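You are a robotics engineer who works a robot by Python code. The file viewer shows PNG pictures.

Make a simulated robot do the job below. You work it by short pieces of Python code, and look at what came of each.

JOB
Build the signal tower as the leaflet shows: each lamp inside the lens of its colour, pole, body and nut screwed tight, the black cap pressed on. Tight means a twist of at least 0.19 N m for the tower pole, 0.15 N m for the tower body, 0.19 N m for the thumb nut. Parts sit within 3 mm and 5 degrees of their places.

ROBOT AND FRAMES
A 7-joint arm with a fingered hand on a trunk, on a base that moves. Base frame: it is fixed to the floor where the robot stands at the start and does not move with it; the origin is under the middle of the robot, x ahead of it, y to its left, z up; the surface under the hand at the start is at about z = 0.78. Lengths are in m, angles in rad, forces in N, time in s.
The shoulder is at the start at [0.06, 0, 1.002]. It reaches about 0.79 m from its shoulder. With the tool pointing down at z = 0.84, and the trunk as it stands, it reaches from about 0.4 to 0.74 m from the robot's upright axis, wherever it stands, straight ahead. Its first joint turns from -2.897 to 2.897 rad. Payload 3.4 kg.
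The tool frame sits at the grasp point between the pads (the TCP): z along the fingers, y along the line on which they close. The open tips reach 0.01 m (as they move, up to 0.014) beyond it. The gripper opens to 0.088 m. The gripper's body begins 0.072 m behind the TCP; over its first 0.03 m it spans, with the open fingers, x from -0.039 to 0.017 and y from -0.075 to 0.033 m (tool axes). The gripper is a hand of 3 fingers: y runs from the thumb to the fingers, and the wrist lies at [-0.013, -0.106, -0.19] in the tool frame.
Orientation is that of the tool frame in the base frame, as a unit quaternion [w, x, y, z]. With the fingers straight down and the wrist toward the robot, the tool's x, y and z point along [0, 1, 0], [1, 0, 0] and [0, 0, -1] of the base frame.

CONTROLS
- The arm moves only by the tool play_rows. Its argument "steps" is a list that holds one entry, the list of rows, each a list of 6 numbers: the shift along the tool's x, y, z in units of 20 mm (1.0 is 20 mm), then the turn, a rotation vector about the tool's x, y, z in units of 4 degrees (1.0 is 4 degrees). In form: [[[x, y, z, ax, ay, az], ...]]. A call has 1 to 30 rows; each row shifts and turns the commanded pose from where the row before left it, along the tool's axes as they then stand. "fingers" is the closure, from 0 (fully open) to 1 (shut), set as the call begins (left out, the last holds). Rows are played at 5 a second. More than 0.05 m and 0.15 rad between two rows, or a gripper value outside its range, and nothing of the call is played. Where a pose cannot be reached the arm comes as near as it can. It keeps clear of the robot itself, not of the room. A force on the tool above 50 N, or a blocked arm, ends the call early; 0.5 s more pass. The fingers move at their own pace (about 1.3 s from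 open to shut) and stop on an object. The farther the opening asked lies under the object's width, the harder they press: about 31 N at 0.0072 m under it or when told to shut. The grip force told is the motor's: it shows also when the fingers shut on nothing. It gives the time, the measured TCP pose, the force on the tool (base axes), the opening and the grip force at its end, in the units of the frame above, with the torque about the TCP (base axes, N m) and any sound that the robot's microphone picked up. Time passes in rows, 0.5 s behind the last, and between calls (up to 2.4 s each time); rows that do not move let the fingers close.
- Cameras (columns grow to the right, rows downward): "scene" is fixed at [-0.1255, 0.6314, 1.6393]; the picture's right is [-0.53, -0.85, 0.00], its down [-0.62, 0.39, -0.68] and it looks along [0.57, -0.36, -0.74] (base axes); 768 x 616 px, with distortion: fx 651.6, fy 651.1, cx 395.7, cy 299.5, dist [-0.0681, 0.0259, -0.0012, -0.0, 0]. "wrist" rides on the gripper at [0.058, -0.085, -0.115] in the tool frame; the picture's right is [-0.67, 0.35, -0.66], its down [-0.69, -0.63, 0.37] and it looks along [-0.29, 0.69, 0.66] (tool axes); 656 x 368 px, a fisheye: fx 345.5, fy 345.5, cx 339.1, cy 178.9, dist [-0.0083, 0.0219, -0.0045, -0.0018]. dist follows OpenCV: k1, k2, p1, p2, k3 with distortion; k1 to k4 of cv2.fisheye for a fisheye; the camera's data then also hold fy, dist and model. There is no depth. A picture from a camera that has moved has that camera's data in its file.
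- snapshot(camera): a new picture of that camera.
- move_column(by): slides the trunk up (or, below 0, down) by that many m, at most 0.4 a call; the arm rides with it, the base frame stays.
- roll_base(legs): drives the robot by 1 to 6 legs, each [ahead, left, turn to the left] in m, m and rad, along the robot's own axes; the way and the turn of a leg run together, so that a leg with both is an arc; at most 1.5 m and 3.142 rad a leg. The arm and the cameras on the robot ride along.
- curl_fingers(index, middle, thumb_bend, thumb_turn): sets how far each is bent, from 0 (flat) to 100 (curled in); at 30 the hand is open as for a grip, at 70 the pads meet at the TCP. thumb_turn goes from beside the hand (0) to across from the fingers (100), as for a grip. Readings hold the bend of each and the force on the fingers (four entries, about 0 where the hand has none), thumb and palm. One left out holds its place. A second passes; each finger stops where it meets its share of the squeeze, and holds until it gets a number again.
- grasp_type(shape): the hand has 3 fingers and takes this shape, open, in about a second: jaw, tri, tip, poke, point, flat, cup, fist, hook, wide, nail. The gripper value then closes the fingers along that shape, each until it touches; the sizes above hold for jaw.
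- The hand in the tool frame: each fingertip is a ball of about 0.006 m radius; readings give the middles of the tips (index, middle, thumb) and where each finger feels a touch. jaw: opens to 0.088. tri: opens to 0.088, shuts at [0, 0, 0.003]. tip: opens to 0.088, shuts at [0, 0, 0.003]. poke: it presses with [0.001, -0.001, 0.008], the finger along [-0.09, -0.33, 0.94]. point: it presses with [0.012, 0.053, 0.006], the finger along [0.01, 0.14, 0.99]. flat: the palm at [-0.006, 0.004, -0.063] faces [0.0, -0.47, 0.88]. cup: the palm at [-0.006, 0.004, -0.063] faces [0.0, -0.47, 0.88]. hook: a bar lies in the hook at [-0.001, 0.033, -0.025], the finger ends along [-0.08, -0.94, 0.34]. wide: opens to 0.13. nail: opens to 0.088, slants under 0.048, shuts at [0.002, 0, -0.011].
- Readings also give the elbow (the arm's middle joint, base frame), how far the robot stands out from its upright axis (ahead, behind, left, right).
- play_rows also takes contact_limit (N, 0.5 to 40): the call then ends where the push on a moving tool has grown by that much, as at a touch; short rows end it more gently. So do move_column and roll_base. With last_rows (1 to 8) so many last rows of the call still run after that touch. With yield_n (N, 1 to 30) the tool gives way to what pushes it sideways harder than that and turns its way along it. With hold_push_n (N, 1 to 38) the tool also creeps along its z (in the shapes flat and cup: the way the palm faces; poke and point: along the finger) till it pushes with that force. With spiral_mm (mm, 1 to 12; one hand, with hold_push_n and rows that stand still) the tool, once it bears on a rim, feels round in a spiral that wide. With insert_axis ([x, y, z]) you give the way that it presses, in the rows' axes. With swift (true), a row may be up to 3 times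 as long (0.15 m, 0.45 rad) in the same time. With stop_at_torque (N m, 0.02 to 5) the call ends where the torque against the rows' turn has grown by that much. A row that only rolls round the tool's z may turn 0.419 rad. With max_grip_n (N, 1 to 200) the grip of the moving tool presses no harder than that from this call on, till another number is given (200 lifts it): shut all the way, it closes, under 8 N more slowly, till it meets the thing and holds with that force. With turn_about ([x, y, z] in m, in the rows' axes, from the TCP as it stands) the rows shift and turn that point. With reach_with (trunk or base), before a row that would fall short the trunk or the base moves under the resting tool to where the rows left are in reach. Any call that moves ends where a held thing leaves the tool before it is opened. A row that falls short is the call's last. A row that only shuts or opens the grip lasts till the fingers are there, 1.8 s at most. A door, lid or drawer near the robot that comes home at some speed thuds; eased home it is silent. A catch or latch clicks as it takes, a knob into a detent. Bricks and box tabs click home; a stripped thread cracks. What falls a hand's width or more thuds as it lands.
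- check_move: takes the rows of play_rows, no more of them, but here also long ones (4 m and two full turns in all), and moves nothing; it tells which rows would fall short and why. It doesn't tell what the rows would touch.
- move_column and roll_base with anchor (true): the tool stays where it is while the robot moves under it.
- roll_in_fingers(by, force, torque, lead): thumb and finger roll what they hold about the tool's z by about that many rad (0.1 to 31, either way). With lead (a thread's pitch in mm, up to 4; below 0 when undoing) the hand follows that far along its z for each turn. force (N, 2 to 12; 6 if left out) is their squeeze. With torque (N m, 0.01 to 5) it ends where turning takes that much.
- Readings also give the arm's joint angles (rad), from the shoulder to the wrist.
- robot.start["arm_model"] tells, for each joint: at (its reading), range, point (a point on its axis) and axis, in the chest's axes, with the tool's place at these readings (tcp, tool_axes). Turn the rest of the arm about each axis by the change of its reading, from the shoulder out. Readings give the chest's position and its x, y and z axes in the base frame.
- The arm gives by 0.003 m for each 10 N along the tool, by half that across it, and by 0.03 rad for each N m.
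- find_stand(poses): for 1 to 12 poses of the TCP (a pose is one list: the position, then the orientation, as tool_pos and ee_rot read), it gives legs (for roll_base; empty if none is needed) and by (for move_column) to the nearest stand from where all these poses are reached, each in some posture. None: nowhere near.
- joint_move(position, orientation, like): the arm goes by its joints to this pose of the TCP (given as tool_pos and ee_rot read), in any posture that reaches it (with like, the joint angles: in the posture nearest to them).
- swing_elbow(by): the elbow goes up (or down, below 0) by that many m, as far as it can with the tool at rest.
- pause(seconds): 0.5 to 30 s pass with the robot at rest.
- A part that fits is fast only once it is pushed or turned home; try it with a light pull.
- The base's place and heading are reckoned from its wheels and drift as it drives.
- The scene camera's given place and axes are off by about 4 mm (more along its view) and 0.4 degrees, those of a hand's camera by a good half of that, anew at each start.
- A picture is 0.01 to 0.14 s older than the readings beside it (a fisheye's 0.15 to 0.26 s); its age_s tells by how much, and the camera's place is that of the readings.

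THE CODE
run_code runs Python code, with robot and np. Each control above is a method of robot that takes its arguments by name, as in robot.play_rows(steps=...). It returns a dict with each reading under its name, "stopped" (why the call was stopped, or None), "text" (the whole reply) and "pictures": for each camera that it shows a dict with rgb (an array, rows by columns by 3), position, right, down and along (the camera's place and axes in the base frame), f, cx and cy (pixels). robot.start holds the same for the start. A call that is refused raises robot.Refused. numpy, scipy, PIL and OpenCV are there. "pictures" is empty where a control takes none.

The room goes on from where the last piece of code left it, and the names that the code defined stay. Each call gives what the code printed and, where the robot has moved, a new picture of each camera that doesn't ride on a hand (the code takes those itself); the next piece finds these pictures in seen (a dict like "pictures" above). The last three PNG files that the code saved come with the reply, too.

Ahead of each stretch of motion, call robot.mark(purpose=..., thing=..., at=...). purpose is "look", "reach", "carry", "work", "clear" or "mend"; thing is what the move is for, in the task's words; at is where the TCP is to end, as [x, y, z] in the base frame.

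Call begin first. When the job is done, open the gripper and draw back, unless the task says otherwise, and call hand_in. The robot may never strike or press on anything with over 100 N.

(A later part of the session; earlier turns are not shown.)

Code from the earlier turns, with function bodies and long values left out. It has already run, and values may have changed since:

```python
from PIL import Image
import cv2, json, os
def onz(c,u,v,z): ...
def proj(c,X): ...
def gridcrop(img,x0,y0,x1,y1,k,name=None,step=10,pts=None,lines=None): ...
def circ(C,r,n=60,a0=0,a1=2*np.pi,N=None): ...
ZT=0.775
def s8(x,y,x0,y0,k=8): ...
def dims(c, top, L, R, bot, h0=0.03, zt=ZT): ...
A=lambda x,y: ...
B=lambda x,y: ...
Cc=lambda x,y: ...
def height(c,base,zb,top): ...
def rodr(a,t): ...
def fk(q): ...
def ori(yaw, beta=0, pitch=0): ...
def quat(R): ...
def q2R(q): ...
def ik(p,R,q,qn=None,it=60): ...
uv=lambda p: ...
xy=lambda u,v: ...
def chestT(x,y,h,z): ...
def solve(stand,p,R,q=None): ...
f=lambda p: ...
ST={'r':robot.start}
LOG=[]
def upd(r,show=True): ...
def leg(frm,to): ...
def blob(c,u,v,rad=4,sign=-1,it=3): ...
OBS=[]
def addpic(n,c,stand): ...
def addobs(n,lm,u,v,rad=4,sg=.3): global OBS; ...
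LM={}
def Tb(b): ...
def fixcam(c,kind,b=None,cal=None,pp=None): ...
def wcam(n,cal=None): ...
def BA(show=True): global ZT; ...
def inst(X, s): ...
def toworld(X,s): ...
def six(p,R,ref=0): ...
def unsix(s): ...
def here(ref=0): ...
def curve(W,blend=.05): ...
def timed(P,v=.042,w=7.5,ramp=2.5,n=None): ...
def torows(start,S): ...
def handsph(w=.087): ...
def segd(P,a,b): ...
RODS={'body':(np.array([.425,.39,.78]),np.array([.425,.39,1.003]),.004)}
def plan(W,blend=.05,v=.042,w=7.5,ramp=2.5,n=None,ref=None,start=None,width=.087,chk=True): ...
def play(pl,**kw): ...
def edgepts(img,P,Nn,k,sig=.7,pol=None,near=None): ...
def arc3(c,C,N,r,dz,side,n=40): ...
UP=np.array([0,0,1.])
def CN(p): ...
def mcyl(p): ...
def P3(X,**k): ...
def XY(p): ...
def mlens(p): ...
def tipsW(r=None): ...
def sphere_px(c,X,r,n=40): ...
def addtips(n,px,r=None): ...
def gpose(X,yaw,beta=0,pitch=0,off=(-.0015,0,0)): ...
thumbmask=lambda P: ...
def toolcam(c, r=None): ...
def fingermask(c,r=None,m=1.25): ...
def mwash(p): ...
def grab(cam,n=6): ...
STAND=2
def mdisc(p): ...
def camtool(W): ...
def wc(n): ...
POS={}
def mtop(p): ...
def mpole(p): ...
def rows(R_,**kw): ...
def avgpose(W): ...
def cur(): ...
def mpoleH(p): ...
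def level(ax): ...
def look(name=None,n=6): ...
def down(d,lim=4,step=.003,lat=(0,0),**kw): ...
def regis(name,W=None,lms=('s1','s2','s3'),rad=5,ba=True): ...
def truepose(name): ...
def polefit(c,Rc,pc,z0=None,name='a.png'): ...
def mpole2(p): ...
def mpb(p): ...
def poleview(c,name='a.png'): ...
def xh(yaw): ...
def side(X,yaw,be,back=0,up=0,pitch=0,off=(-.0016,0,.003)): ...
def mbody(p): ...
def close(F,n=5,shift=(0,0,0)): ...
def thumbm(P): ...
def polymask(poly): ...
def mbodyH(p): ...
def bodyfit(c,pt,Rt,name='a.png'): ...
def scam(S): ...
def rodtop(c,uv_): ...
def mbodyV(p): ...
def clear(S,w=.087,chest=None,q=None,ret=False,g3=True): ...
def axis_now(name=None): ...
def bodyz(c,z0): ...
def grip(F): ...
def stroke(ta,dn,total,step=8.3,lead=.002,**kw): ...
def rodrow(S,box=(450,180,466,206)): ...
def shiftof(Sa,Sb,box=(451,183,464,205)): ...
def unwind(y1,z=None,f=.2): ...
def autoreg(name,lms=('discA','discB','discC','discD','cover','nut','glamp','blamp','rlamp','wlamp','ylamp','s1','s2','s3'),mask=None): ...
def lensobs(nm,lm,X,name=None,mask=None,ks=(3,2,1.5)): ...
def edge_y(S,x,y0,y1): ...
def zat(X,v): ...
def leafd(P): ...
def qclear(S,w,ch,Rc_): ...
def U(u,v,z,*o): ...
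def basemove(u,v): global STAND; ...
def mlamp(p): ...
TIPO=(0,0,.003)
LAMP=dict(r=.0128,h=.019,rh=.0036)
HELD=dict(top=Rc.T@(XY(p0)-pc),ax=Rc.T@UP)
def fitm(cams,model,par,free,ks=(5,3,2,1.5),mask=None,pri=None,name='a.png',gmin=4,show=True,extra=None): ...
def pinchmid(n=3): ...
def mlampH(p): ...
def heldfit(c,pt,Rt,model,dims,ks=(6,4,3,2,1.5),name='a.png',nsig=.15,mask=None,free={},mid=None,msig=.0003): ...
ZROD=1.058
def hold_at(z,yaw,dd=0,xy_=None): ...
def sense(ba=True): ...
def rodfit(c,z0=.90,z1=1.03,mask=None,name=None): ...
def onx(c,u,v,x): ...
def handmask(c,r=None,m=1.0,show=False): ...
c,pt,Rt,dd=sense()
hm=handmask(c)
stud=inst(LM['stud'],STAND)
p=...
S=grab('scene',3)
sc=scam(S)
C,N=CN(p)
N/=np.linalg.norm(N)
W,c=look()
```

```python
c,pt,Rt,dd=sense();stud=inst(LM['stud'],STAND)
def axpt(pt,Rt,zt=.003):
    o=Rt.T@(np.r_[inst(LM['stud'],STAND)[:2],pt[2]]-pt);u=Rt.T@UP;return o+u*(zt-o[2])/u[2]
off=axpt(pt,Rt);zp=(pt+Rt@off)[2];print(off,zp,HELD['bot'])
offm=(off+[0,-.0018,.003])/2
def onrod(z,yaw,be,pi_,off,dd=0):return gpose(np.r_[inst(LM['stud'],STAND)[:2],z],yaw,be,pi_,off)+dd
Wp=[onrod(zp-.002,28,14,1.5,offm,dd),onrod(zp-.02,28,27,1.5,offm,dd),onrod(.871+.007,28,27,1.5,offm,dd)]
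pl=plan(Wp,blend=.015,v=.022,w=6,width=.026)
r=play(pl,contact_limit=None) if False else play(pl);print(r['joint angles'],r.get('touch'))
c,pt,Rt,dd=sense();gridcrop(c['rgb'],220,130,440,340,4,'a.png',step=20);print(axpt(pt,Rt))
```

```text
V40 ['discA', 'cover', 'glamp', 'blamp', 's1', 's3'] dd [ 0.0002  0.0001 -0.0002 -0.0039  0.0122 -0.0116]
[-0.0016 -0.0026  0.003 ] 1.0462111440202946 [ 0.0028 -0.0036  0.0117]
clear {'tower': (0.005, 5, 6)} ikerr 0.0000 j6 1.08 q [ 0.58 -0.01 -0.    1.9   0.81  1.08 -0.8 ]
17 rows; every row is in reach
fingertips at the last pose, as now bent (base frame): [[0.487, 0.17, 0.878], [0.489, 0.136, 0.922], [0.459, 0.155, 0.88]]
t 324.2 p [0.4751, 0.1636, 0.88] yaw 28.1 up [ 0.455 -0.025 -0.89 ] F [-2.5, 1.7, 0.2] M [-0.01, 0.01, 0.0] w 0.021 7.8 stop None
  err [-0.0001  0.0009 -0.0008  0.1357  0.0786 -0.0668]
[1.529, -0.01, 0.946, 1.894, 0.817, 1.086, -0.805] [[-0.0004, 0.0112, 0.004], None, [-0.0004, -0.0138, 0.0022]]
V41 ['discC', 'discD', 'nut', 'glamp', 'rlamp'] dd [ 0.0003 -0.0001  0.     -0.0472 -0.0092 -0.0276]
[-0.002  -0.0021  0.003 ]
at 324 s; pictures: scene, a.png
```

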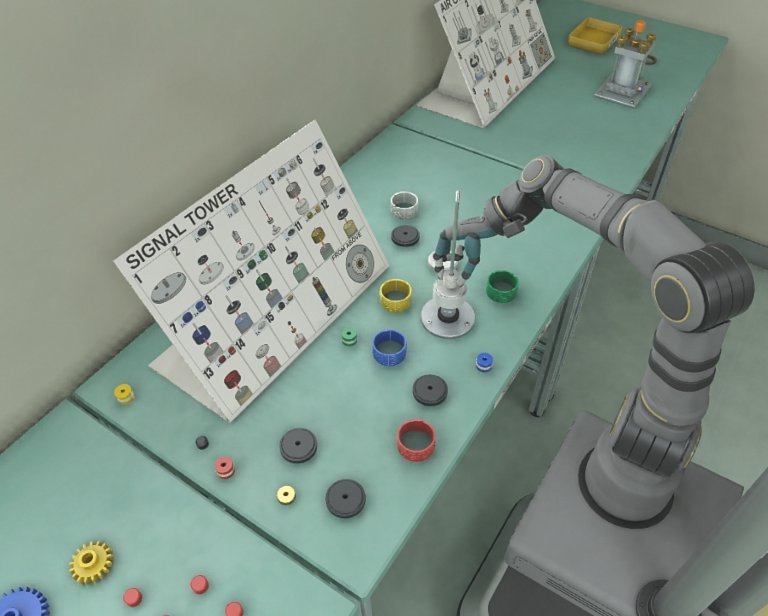

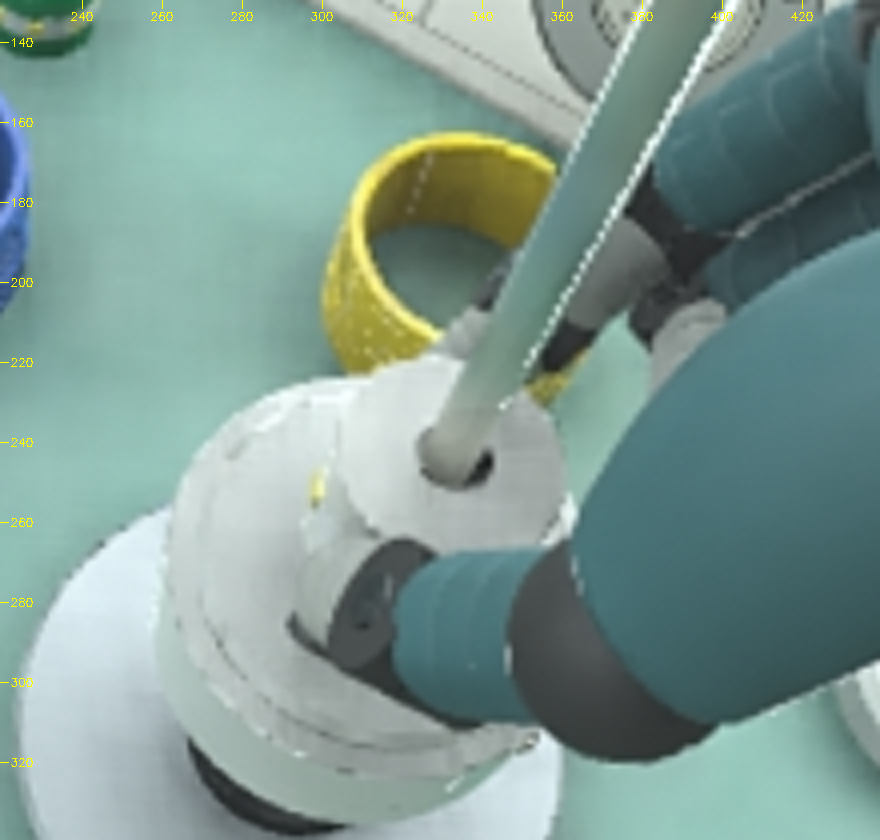

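```python
r=down(.013,lim=3.5,step=.003,lat=(-.001,.0007))
c,pt,Rt,dd=sense();off=axpt(pt,Rt);print(off,(pt+Rt@off)[2])
gridcrop(c['rgb'],220,130,440,340,4,'a.png',step=20)
cs=wcam('S0');wl2=onz(cs,404,199.5,ZT+.027);print(wl2,LM.get('wlens2'),POS['wlens2'])
lensobs('W5','wlens2',POS['wlens2'],name='b.png');print(onz(wcam('W5'),*[o for o in OBS if o[1]=='wlens2'][0][2:4],ZT+.027))
```

```text
t 325.8 p [0.4743, 0.1635, 0.8756] yaw 28.1 up [ 0.454 -0.024 -0.891] F [-2.1, 1.7, 2.3] M [0.01, -0.03, 0.0] w 0.0201 7.9 stop stopped in row 6: the force on the tool changed by as much as was asked; the commanded pose now lies on the row's line, as far along as the tool got
  err [ 0.0003 -0.0006  0.0073  0.0374 -0.0442 -0.0624]
V42 ['discC', 'discD', 'nut', 'glamp'] dd [-0.0004  0.0003  0.0004  0.0332  0.0747 -0.0037]
[-0.0016 -0.0012  0.003 ] 0.8717994764372954
[0.7622 0.0653 0.8084] [0.7625 0.065  0.8076] [0.7625 0.065  0.8076]
[0.7616 0.0638 0.8084]
at 326 s; pictures: scene, a.png, b.png
```

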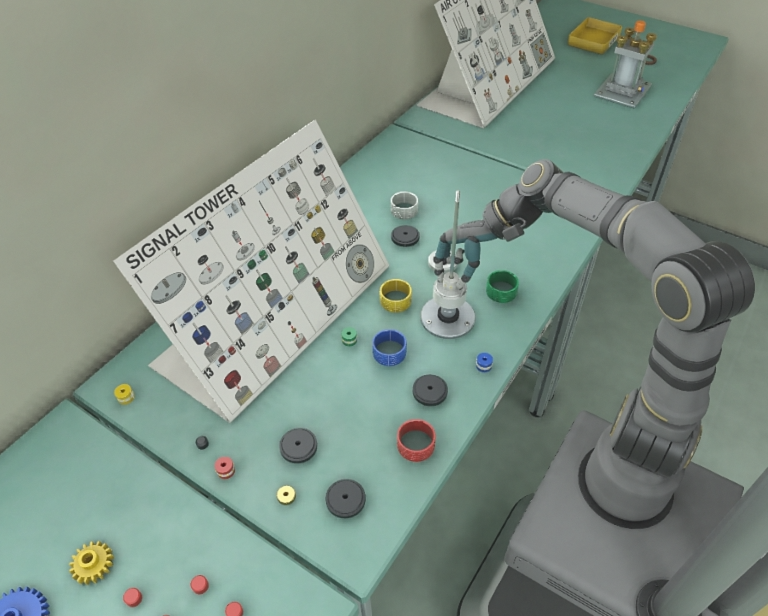

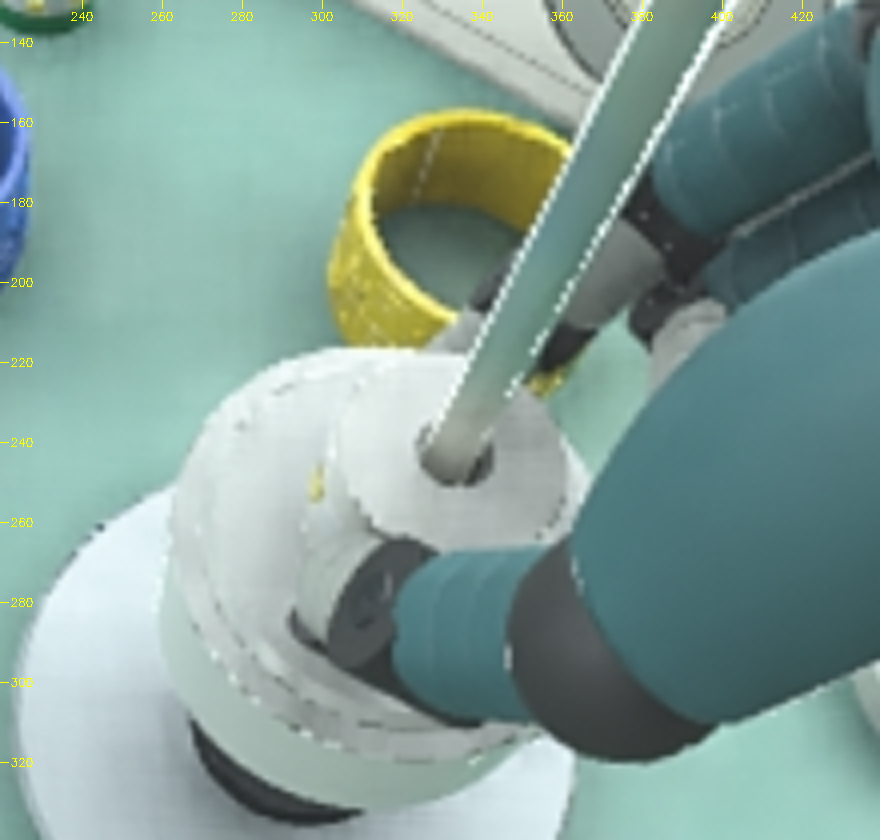

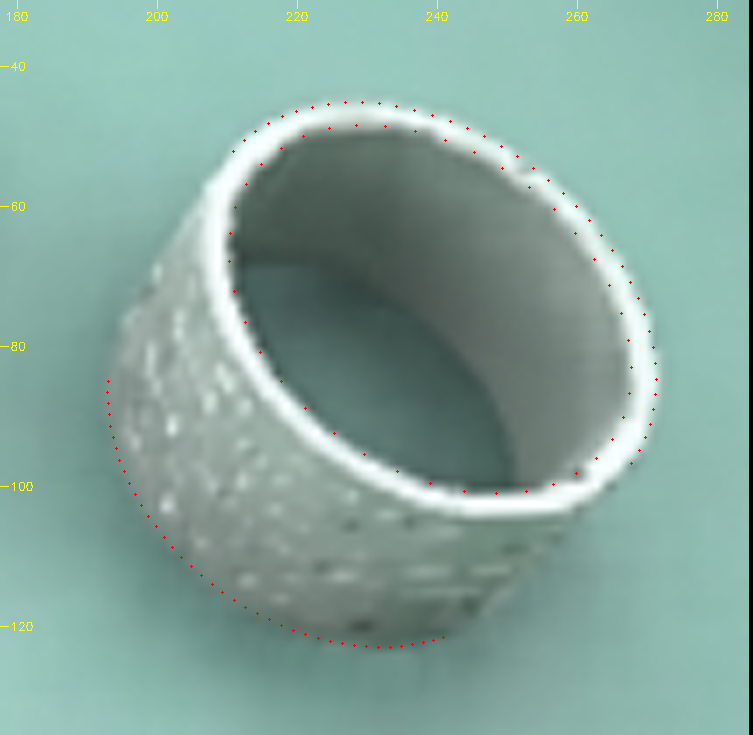

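```python
LM['wlens2']=np.r_[.762,.0645,ZT+.027];POS['wlens2']=LM['wlens2'].copy();addobs('S0','wlens2',404,199.5,0,.7)
ZSTACK=.8606
RODS['stack']=(np.r_[LM['stud'][:2],.82],np.r_[LM['stud'][:2],.85],.028)
X=inst(POS['wlens2'],STAND);G=np.r_[X[:2],X[2]-.0065]
robot.mark(purpose='reach',thing='clear lens',at=[float(x) for x in G])
AX=np.r_[inst(LM['stud'],STAND)[:2],0]
pl=plan([side(AX+[0,0,.882],26,27,.05,off=TIPO),U(.27,.27,.885,-5,27),side(G,-16,27,.012,.035,off=TIPO)],blend=[.025,.06],width=.08)
clear([side(G,-16,27,off=TIPO)],.08)
```

```text
clear {'tower': (0.023, 0, 4), 'stack': (0.017, 0, 6)} ikerr 0.0000 j6 0.82 q [ 0.57  0.9  -0.05  0.73  0.46  0.83  0.09]
11 rows; every row is in reach
fingertips at the last pose, as now bent (base frame): [[0.773, 0.053, 0.835], [0.749, 0.027, 0.879], [0.742, 0.061, 0.837]]
clear {} ikerr 0.0000 j6 0.70 q [0.69 0.92 0.26 0.82 0.15 0.7  0.19]
at 326 s; pictures: scene
```

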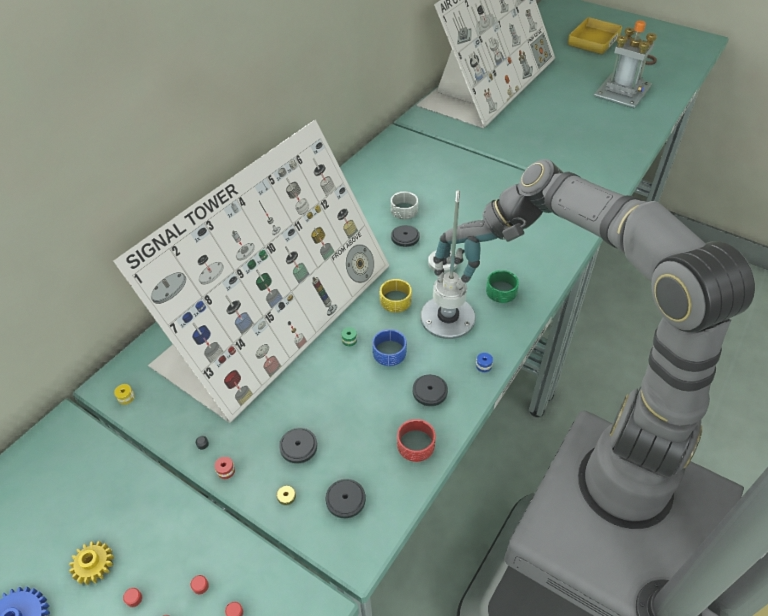

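```python
r=play((pl[0],[[0]*6]+pl[1]),fingers=.12);print(r['joint angles'],r['elbow'],r['fingertips'])
c,pt,Rt,dd=sense()
LENS=dict(r=.028,ri=.0247,h=.027)
def mlensT(p):
    C,N=CN(p);N=N/np.linalg.norm(N);return [(C,N,p['r']-.0004,0,'far'),(C,N,p['ri'],0,'all'),(C,N,p['r'],-p['h'],(-65,65)),(C,N,p['ri'],-p['h'],(125,235))]
p=fitm(c,mlensT,P3(X,**LENS),['x','y','z','ri','h'],mask=handmask(c),pri=dict(z=.001));print(XY(p)-X)
gridcrop(c['rgb'],0,0,656,368,2,'b.png',step=40)
```

```text
t 330.0 p [0.7595, 0.0545, 0.8374] yaw -15.6 up [ 0.452 -0.004 -0.892] F [-0.8, 0.5, 0.6] M [0.01, -0.01, 0.01] w 0.0767 0.0 stop None
  err [ 0.0027  0.0001 -0.0022  0.4267 -0.1267  0.2128]
[0.719, 0.953, 0.337, 0.667, 0.052, 0.833, 0.229] [0.3201, 0.0252, 0.9738] [[0.0005, 0.0444, 0.0034], [-0.0072, -0.0029, -0.0402], [0.0002, -0.0444, 0.0029]]
V43 [] dd [-0. -0.  0.  0. -0. -0.]
x=0.7627(0.0003) y=0.0690(0.0001) z=0.8089(0.0004) ri=0.0247(0.0001) h=0.0265(0.0004) res px 0.17 n 140
[0.0021 0.0018 0.0005]
at 330 s; pictures: scene, a.png, b.png
```

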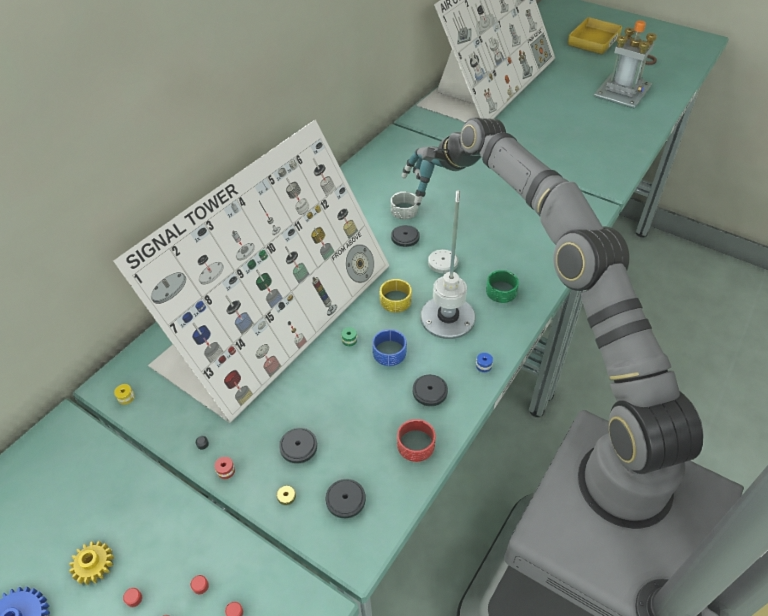

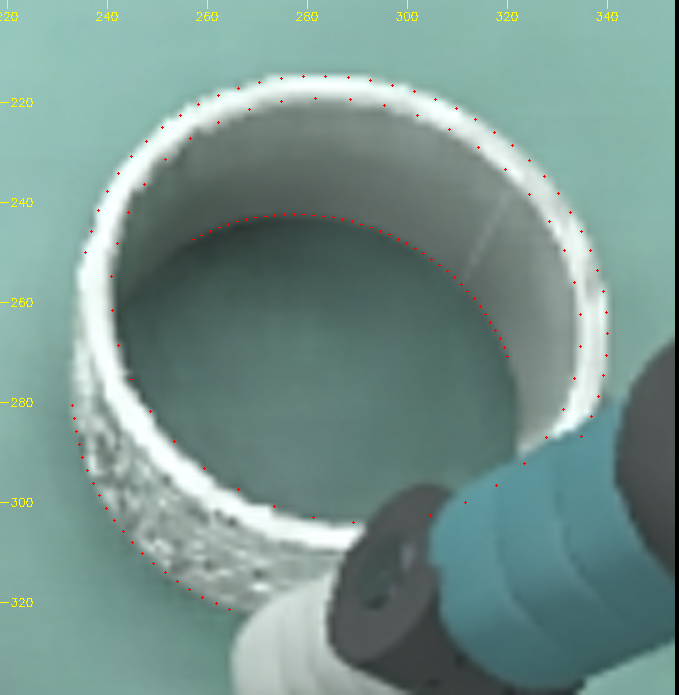

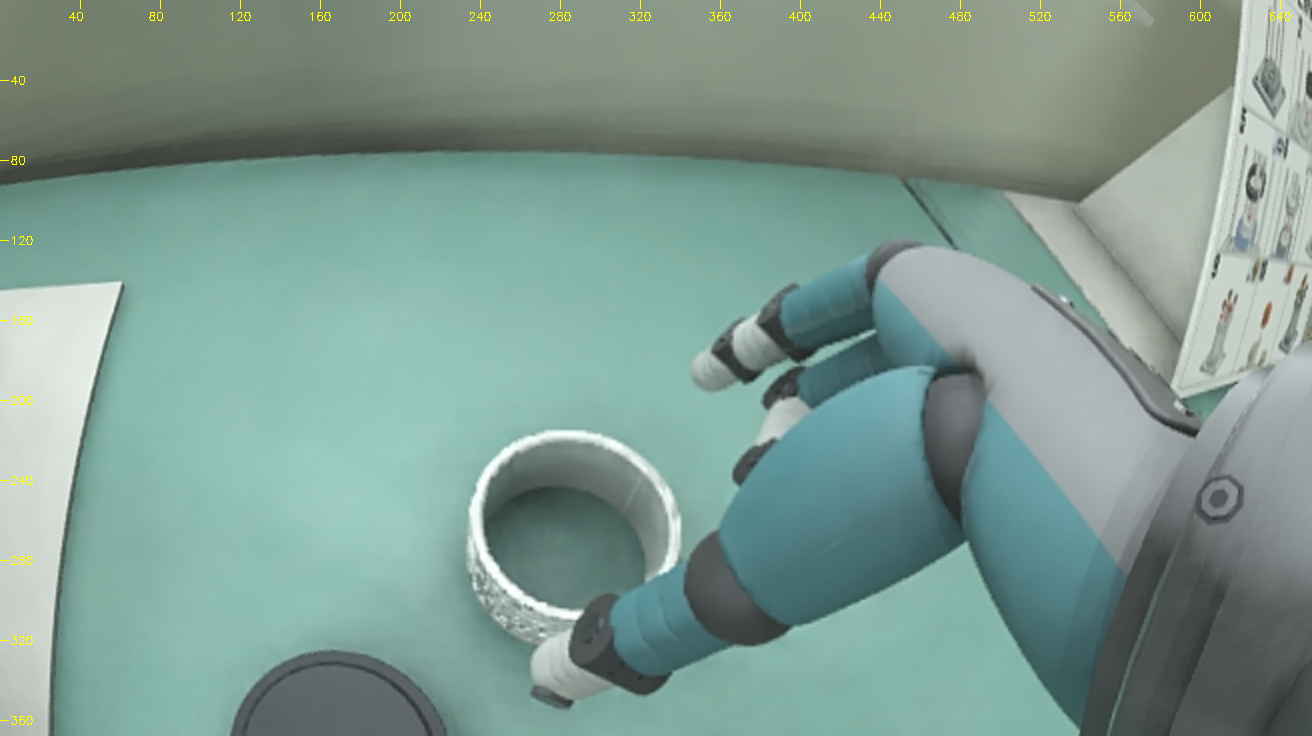

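```python
import inspect
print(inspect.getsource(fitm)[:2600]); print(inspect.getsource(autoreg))
s=robot.snapshot(camera='scene'); w=robot.snapshot(camera='wrist')
Image.fromarray(cv2.resize(s['pictures']['scene']['rgb'],None,fx=1.6,fy=1.6,interpolation=cv2.INTER_CUBIC)).save('a.png')
Image.fromarray(cv2.resize(w['pictures']['wrist']['rgb'],None,fx=2,fy=2,interpolation=cv2.INTER_CUBIC)).save('b.png')
```

```text
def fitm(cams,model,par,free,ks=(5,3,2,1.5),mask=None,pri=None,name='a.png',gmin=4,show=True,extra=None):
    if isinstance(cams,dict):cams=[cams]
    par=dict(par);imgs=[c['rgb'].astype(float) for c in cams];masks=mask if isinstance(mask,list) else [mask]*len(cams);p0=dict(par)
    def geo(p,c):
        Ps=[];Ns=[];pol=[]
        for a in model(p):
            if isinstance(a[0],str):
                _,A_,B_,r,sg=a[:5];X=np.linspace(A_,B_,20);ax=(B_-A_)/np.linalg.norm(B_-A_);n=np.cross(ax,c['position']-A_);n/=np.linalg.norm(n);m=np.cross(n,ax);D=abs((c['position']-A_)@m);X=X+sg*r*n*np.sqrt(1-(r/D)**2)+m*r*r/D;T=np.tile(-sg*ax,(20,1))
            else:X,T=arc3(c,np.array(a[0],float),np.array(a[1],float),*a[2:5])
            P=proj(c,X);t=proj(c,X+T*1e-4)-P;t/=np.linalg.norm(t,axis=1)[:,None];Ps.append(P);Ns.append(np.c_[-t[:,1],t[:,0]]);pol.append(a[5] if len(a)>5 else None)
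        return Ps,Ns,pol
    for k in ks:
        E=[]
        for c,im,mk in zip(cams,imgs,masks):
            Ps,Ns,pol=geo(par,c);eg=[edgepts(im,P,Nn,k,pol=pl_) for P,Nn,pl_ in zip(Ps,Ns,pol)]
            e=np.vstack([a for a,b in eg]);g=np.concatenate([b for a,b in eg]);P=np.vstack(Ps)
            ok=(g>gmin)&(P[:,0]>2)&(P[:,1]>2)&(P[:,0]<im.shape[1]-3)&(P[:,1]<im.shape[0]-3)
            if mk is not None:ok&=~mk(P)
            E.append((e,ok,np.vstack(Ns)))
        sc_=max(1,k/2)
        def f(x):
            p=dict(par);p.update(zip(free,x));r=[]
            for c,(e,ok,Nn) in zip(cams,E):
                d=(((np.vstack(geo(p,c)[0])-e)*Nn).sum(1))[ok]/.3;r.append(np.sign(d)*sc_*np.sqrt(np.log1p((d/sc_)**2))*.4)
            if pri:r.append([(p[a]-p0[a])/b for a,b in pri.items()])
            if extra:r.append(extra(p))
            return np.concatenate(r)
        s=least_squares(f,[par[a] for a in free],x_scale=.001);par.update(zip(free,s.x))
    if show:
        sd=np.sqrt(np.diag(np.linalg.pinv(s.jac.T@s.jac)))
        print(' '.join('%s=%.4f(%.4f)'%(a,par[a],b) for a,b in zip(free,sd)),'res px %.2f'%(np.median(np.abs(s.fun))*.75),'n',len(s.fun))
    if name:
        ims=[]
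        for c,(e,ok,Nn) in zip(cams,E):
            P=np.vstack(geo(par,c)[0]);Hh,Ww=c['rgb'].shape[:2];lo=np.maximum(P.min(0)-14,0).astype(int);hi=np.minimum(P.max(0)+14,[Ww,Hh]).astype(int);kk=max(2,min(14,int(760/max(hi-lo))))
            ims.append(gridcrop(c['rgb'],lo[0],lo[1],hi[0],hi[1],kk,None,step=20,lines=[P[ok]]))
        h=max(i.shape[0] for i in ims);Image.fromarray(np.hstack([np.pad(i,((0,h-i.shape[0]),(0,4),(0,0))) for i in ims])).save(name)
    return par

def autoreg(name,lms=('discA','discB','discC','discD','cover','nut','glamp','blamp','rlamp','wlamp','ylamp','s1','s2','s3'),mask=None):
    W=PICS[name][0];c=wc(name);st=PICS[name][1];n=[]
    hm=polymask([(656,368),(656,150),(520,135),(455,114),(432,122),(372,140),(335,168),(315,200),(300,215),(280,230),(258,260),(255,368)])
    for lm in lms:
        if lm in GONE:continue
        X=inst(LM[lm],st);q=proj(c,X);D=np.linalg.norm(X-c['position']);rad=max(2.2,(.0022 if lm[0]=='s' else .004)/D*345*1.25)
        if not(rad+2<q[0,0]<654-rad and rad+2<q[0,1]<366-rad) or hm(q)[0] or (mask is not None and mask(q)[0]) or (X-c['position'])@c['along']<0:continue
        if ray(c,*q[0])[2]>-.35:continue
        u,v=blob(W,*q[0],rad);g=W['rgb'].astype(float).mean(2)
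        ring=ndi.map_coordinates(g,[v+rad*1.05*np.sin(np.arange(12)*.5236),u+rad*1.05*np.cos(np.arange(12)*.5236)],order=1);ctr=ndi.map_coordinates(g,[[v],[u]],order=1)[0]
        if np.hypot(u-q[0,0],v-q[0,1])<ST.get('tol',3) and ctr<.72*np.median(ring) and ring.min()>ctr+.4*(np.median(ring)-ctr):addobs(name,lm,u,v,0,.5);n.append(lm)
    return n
at 330 s; pictures: a.png, b.png
```

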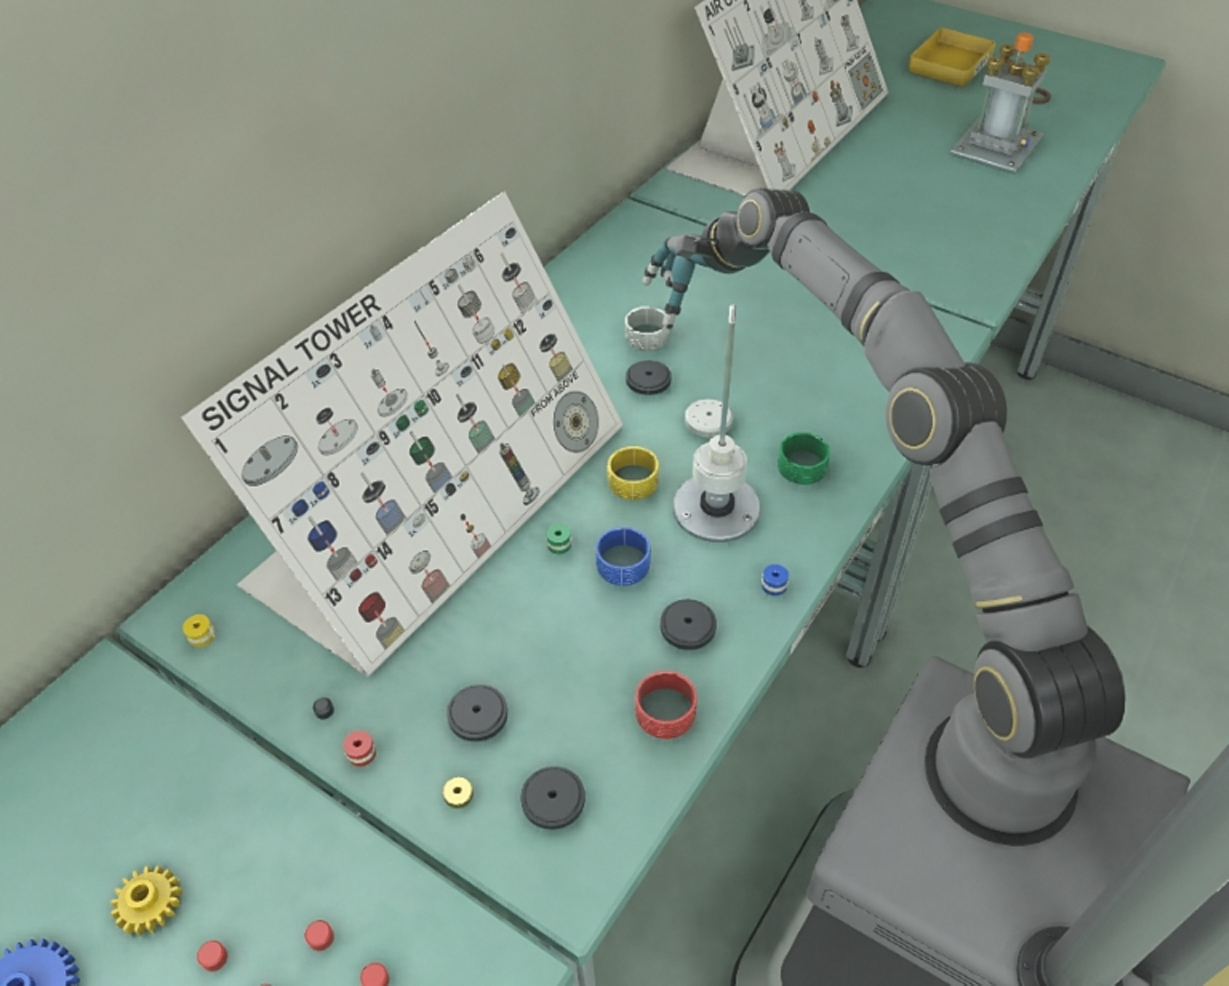

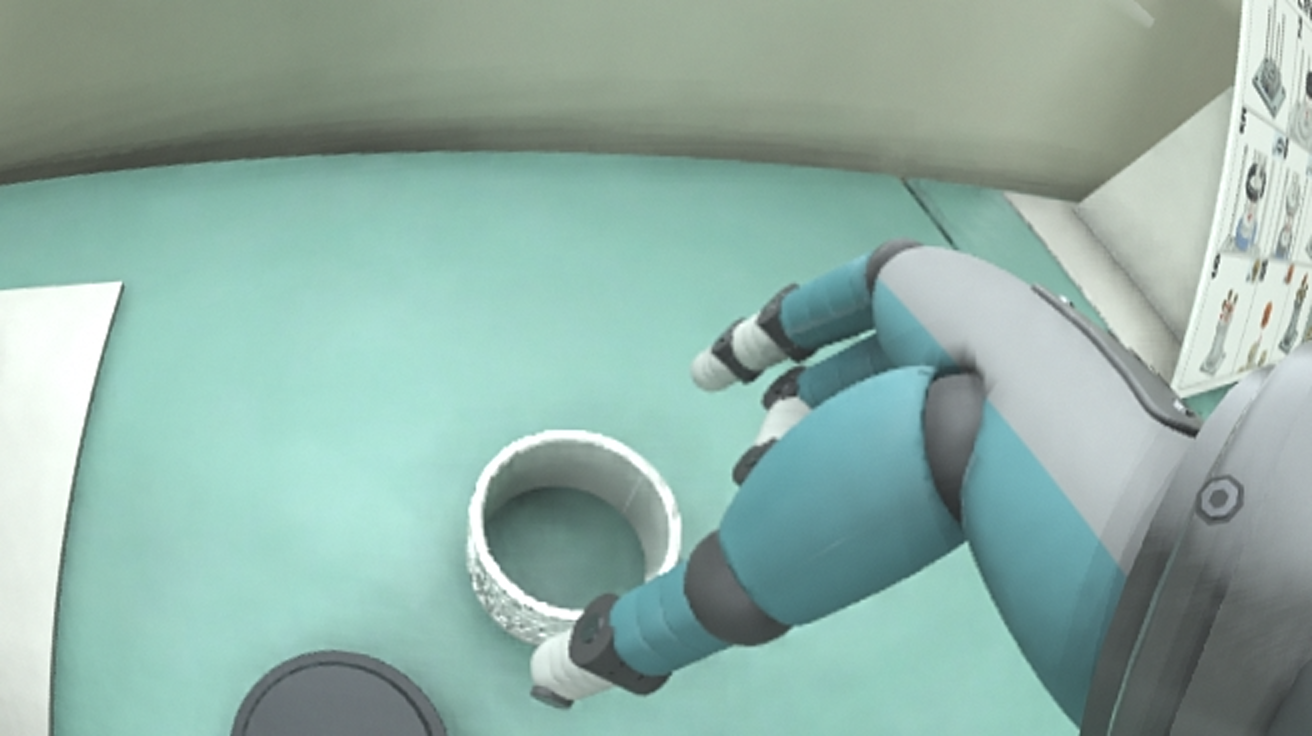

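```python
PL=dict(p)
G=np.array([p['x'],p['y'],p['z']-.0065])
g=side(G,-16,27,off=TIPO)
robot.mark(purpose='reach',thing='clear lens',at=[float(x) for x in g[:3]])
h=here(0)
pl=plan([g+[0,0,.012,0,0,0],g],blend=.01,v=.012,width=.077)
r=play(pl,contact_limit=4)
c,pt,Rt,dd=sense()
q=fitm(c,mlensT,dict(PL),['x','y'],mask=handmask(c),gmin=2)
print(Rt.T@(np.array([q['x'],q['y'],q['z']-.0065])-pt), r['fingertips'])
Image.fromarray(cv2.resize(c['rgb'],None,fx=2,fy=2,interpolation=cv2.INTER_CUBIC)).save('b.png')
```

```text
clear {'tower-arm': (0.079, 5, 14)} ikerr 0.0000 j6 0.72 q [0.59 0.91 0.04 0.81 0.38 0.72 0.1 ]
6 rows; every row is in reach
fingertips at the last pose, as now bent (base frame): [[0.804, 0.056, 0.803], [0.752, 0.044, 0.838], [0.719, 0.081, 0.803]]
t 332.1 p [0.7627, 0.0663, 0.8049] yaw -16.2 up [ 0.461  0.001 -0.888] F [0.4, -0.7, -0.4] M [0.0, -0.01, -0.01] w 0.0767 0.1 stop None
  err [ 0.0004 -0.0014 -0.0002 -0.1598  0.428  -0.0717]
V44 [] dd [-0. -0.  0. -0. -0. -0.]
x=0.7598(0.0001) y=0.0684(0.0001) res px 0.18 n 110
[-0.0004 -0.0034  0.0031] [[0.0005, 0.0444, 0.0034], [-0.0072, -0.0029, -0.0402], [0.0002, -0.0444, 0.0029]]
at 332 s; pictures: scene, a.png, b.png
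```

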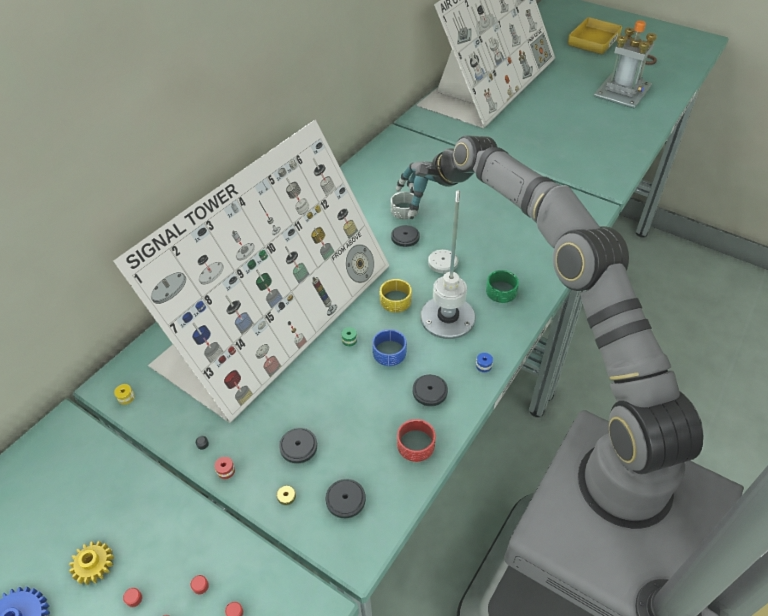

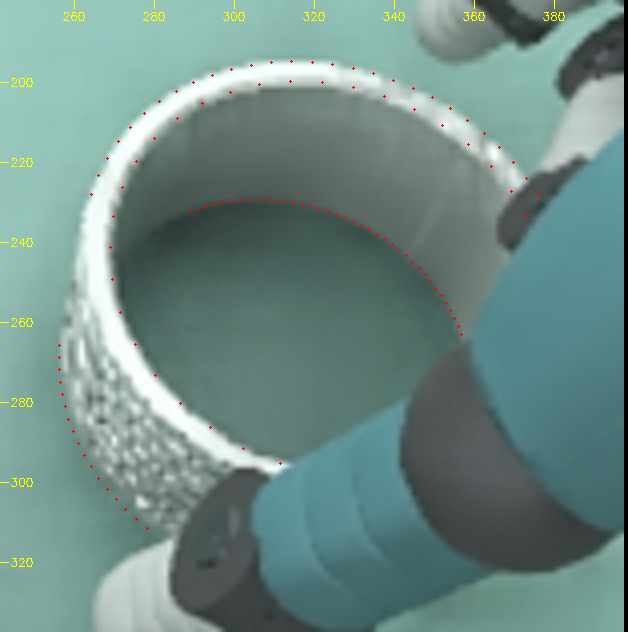

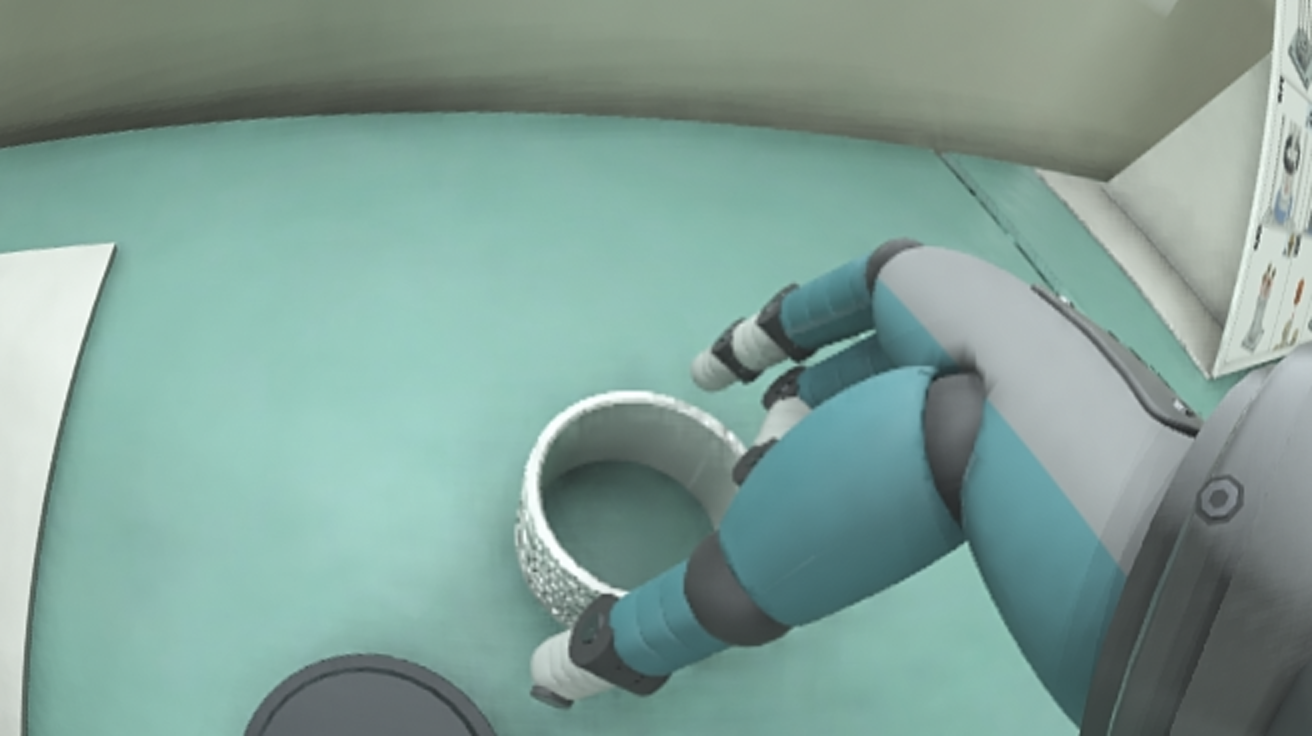

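```python
q=fitm(c,mlensT,dict(PL,x=q['x'],y=q['y']),['x','y','z','h'],mask=handmask(c),gmin=2,name=None)
print(Rt.T@(np.array([q['x'],q['y'],q['z']-.0065])-pt))
r=grip(8)
pc,Rc=cur()
HELD=dict(top=Rt.T@(np.array([q['x'],q['y'],q['z']])-pt),ax=Rt.T@UP)
print(r['touch'])
c,pt,Rt,dd=sense()
p=heldfit(c,pt,Rt,mlensT,dict(LENS))
Image.fromarray(cv2.resize(c['rgb'],None,fx=2,fy=2,interpolation=cv2.INTER_CUBIC)).save('b.png')
```

```text
x=0.7609(0.0004) y=0.0683(0.0001) z=0.8076(0.0004) h=0.0266(0.0002) res px 0.17 n 110
[-0.0009 -0.0023  0.0043]
t 334.7 p [0.7618, 0.0666, 0.8055] yaw -16.2 up [ 0.461  0.001 -0.888] F [-0.1, -1.0, 0.3] M [-0.03, 0.0, 0.01] w 0.0515 8.2 stop None
   [[-0.0005, 0.0292, 0.0031], [-0.0068, -0.003, -0.0481], [0.0007, -0.0347, 0.0028]] [7.4, 0.0, 0.0, 0.0, 7.3, 0.0]
[[0.0005, 0.0245, 0.004], None, [0.0002, -0.0311, 0.003]]
V45 [] dd [-0.  0.  0.  0. -0. -0.]
x=0.7596(0.0002) y=0.0693(0.0001) z=0.8082(0.0003) nx=-0.0123(0.0049) ny=0.0184(0.0052) res px 0.15 n 112
top [ 0.0025 -0.0033 -0.0013] bot [-0.0102 -0.0028  0.0225] level [28.2  0.9] mid [ 0.0003 -0.0033  0.0035] bottom world [0.7599 0.0688 0.7812]
at 335 s; pictures: scene, a.png, b.png
```

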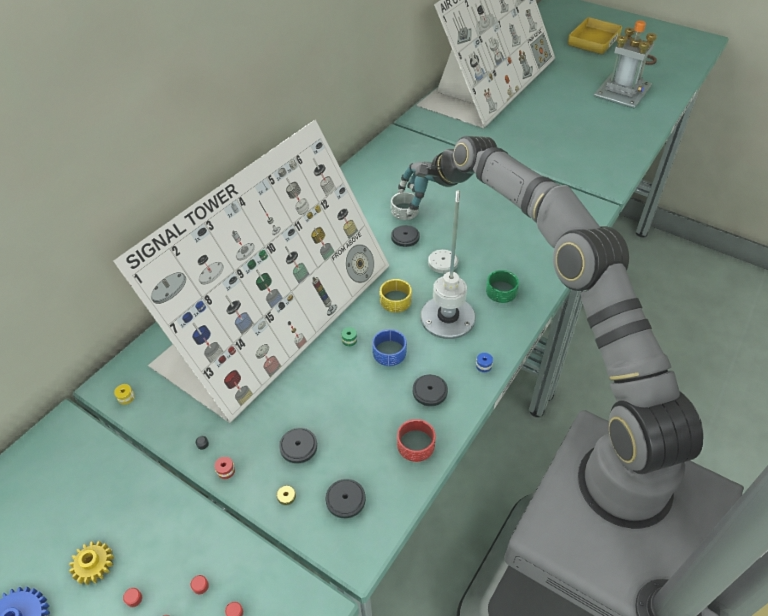

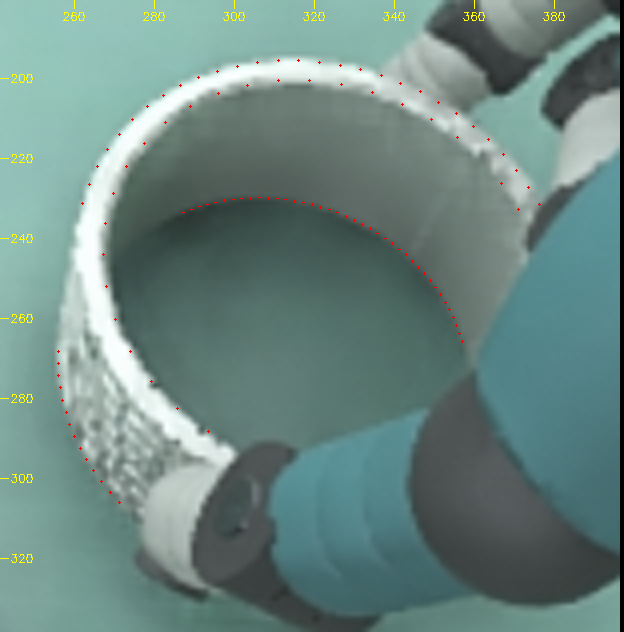

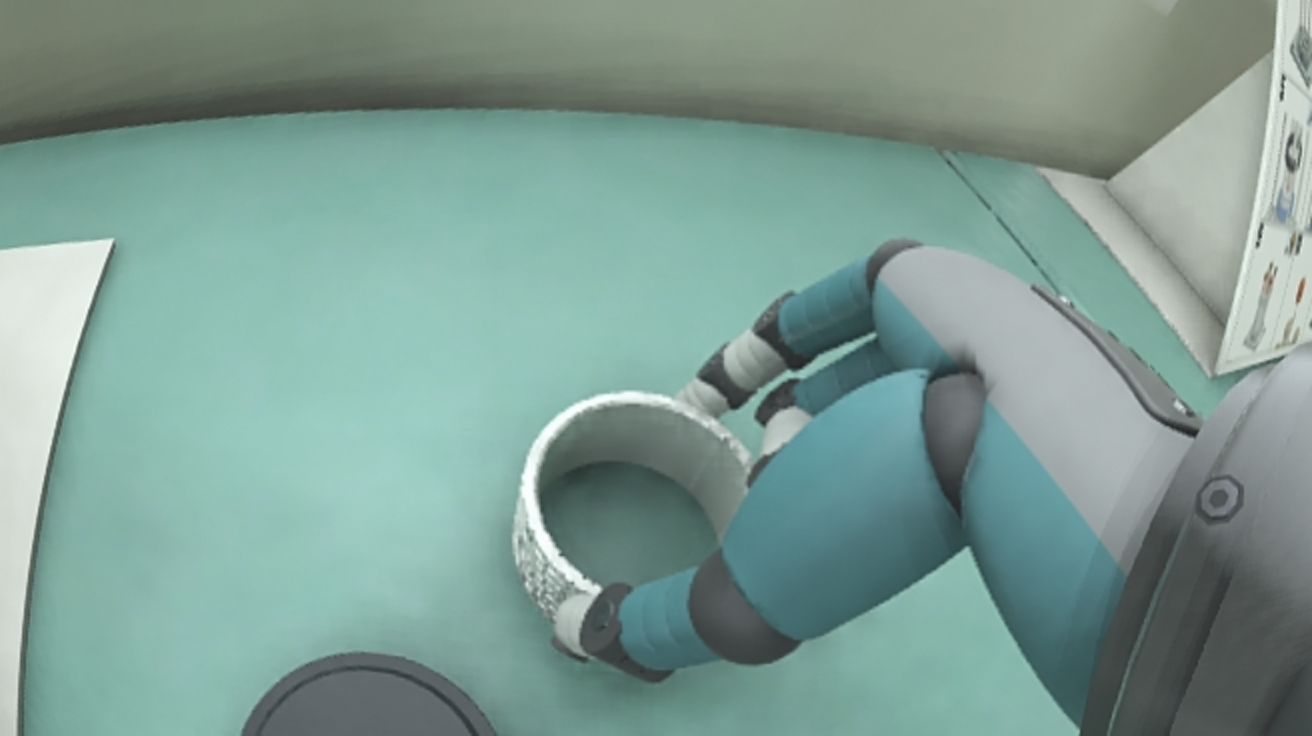

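```python
def partclear(S,r=.028,ri=.0247):
    X=inst(LM['stud'],STAND)[:2];m=9;k=None
    for i in range(len(S)-1):
        for t in np.linspace(0,1,8):
            pp,R=unsix(S[i]+(S[i+1]-S[i])*t);b=pp+R@HELD['bot'];d=np.linalg.norm(b[:2]-X)
            dr=max(ri-.003-d,d-r-.003);dz=b[2]-ZROD
            e=max(dr,dz) if min(dr,dz)<0 else np.hypot(dr,dz)
            if e<m:m=e;k=i
    print('part-rod clearance %.4f at row'%m,k);return m
print([ (l['time_s'],np.round(l['tool_pos'],3).tolist(),round(np.degrees(np.arctan2(q2R(l['ee_rot'])[1,1],q2R(l['ee_rot'])[0,1])))) for l in LOG[-22:] if 'tool_pos' in l])
print(ST['r']['chest position'],ST['r']['robot x, y, heading'])
h=here(0)
for yw in (-45,-30,-16,0,15):
    a=hold_at(1.095,yw);b=hold_at(.888,yw)
    m=h.copy();m[:3]=h[:3]+[-.06,.02,.2];m[3:]=(h[3:]+a[3:])/2
    W_=[h+[0,0,.05,0,0,0],np.r_[a[:2]+(h[:2]-a[:2])*.3,a[2]+.005,a[3:]],a+[0,0,.005,0,0,0],b]
    print(yw);pl=plan(W_,blend=.04,v=.04,width=.056);partclear(pl[0])
```

```text
[(279.7, [0.471, 0.163, 0.847], -120), (284.9, [0.474, 0.163, 0.85], 80), (286.4, [0.474, 0.163, 0.85], 80), (291.1, [0.472, 0.161, 0.848], -45), (292.4, [0.472, 0.162, 0.848], -50), (293.9, [0.472, 0.162, 0.848], -52), (300.7, [0.452, 0.446, 0.875], 29), (301.6, [0.452, 0.446, 0.875], 29), (303.4, [0.361, 0.615, 0.876], 30), (305.5, [0.503, 0.642, 0.824], 30), (307.0, [0.508, 0.64, 0.795], 30), (308.6, [0.507, 0.64, 0.795], 30), (312.8, [0.363, 0.402, 1.106], 28), (314.8, [0.473, 0.174, 1.107], 28), (316.6, [0.473, 0.165, 1.076], 28), (318.1, [0.474, 0.164, 1.07], 28), (320.2, [0.474, 0.166, 1.048], 28), (324.2, [0.475, 0.164, 0.88], 28), (325.8, [0.474, 0.164, 0.876], 28), (330.0, [0.76, 0.054, 0.837], -16), (332.1, [0.763, 0.066, 0.805], -16), (334.7, [0.762, 0.067, 0.806], -16)]
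[0.0438, 0.05, 0.8499] [0.0459, 0.0507, 0.439]
-45
clear {'tower': (0.017, 19, 4), 'tower-arm': (0.061, 5, 16), 'stack': (0.034, 19, 9)} ikerr 0.0000 j6 0.74 q [ 0.12 -0.38  0.03  2.16 -0.56  0.76  1.59]
20 rows; every row is in reach
fingertips at the last pose, as now bent (base frame): [[0.495, 0.141, 0.909], [0.452, 0.142, 0.951], [0.45, 0.186, 0.91]]
part-rod clearance 0.0207 at row 13
-30
clear {'tower': (0.017, 19, 4), 'tower-arm': (0.069, 4, 15), 'stack': (0.034, 19, 9)} ikerr 0.0000 j6 0.61 q [ 0.26 -0.4   0.02  2.17 -0.17  0.61  1.  ]
20 rows; every row is in reach
fingertips at the last pose, as now bent (base frame): [[0.5, 0.147, 0.909], [0.458, 0.137, 0.951], [0.445, 0.18, 0.91]]
part-rod clearance 0.0207 at row 13
-16
clear {'tower': (0.017, 19, 4), 'tower-arm': (0.075, 4, 15), 'stack': (0.034, 19, 9)} ikerr 0.0000 j6 0.62 q [ 0.36 -0.37 -0.01  2.14  0.26  0.62  0.36]
20 rows; every row is in reach
fingertips at the last pose, as now bent (base frame): [[0.504, 0.155, 0.909], [0.465, 0.134, 0.951], [0.442, 0.172, 0.91]]
part-rod clearance 0.0207 at row 13
0
clear {'tower': (0.017, 19, 4), 'stack': (0.034, 19, 9)} ikerr 0.0000 j6 0.74 q [ 0.48 -0.27 -0.01  2.06  0.61  0.78 -0.2 ]
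20 rows; every row is in reach
fingertips at the last pose, as now bent (base frame): [[0.505, 0.164, 0.909], [0.473, 0.134, 0.951], [0.441, 0.164, 0.91]]
part-rod clearance 0.0207 at row 13
15
clear {'tower': (0.017, 19, 4), 'stack': (0.034, 19, 9)} ikerr 0.0062 j6 0.74 q [ 0.56 -0.15 -0.    1.95  0.76  0.98 -0.53]
20 rows; would fall short: row 11 (row 11: the arm is stretched; short by 0.025 m and 0.035 rad; another posture of the arm reaches the last pose; with reach_with the robot looks for a place from which the rows are in reach)
fingertips at the last pose, as now bent (base frame): [[0.504, 0.172, 0.909], [0.481, 0.135, 0.951], [0.442, 0.156, 0.91]]
part-rod clearance 0.0207 at row 13
at 335 s; pictures: scene
```

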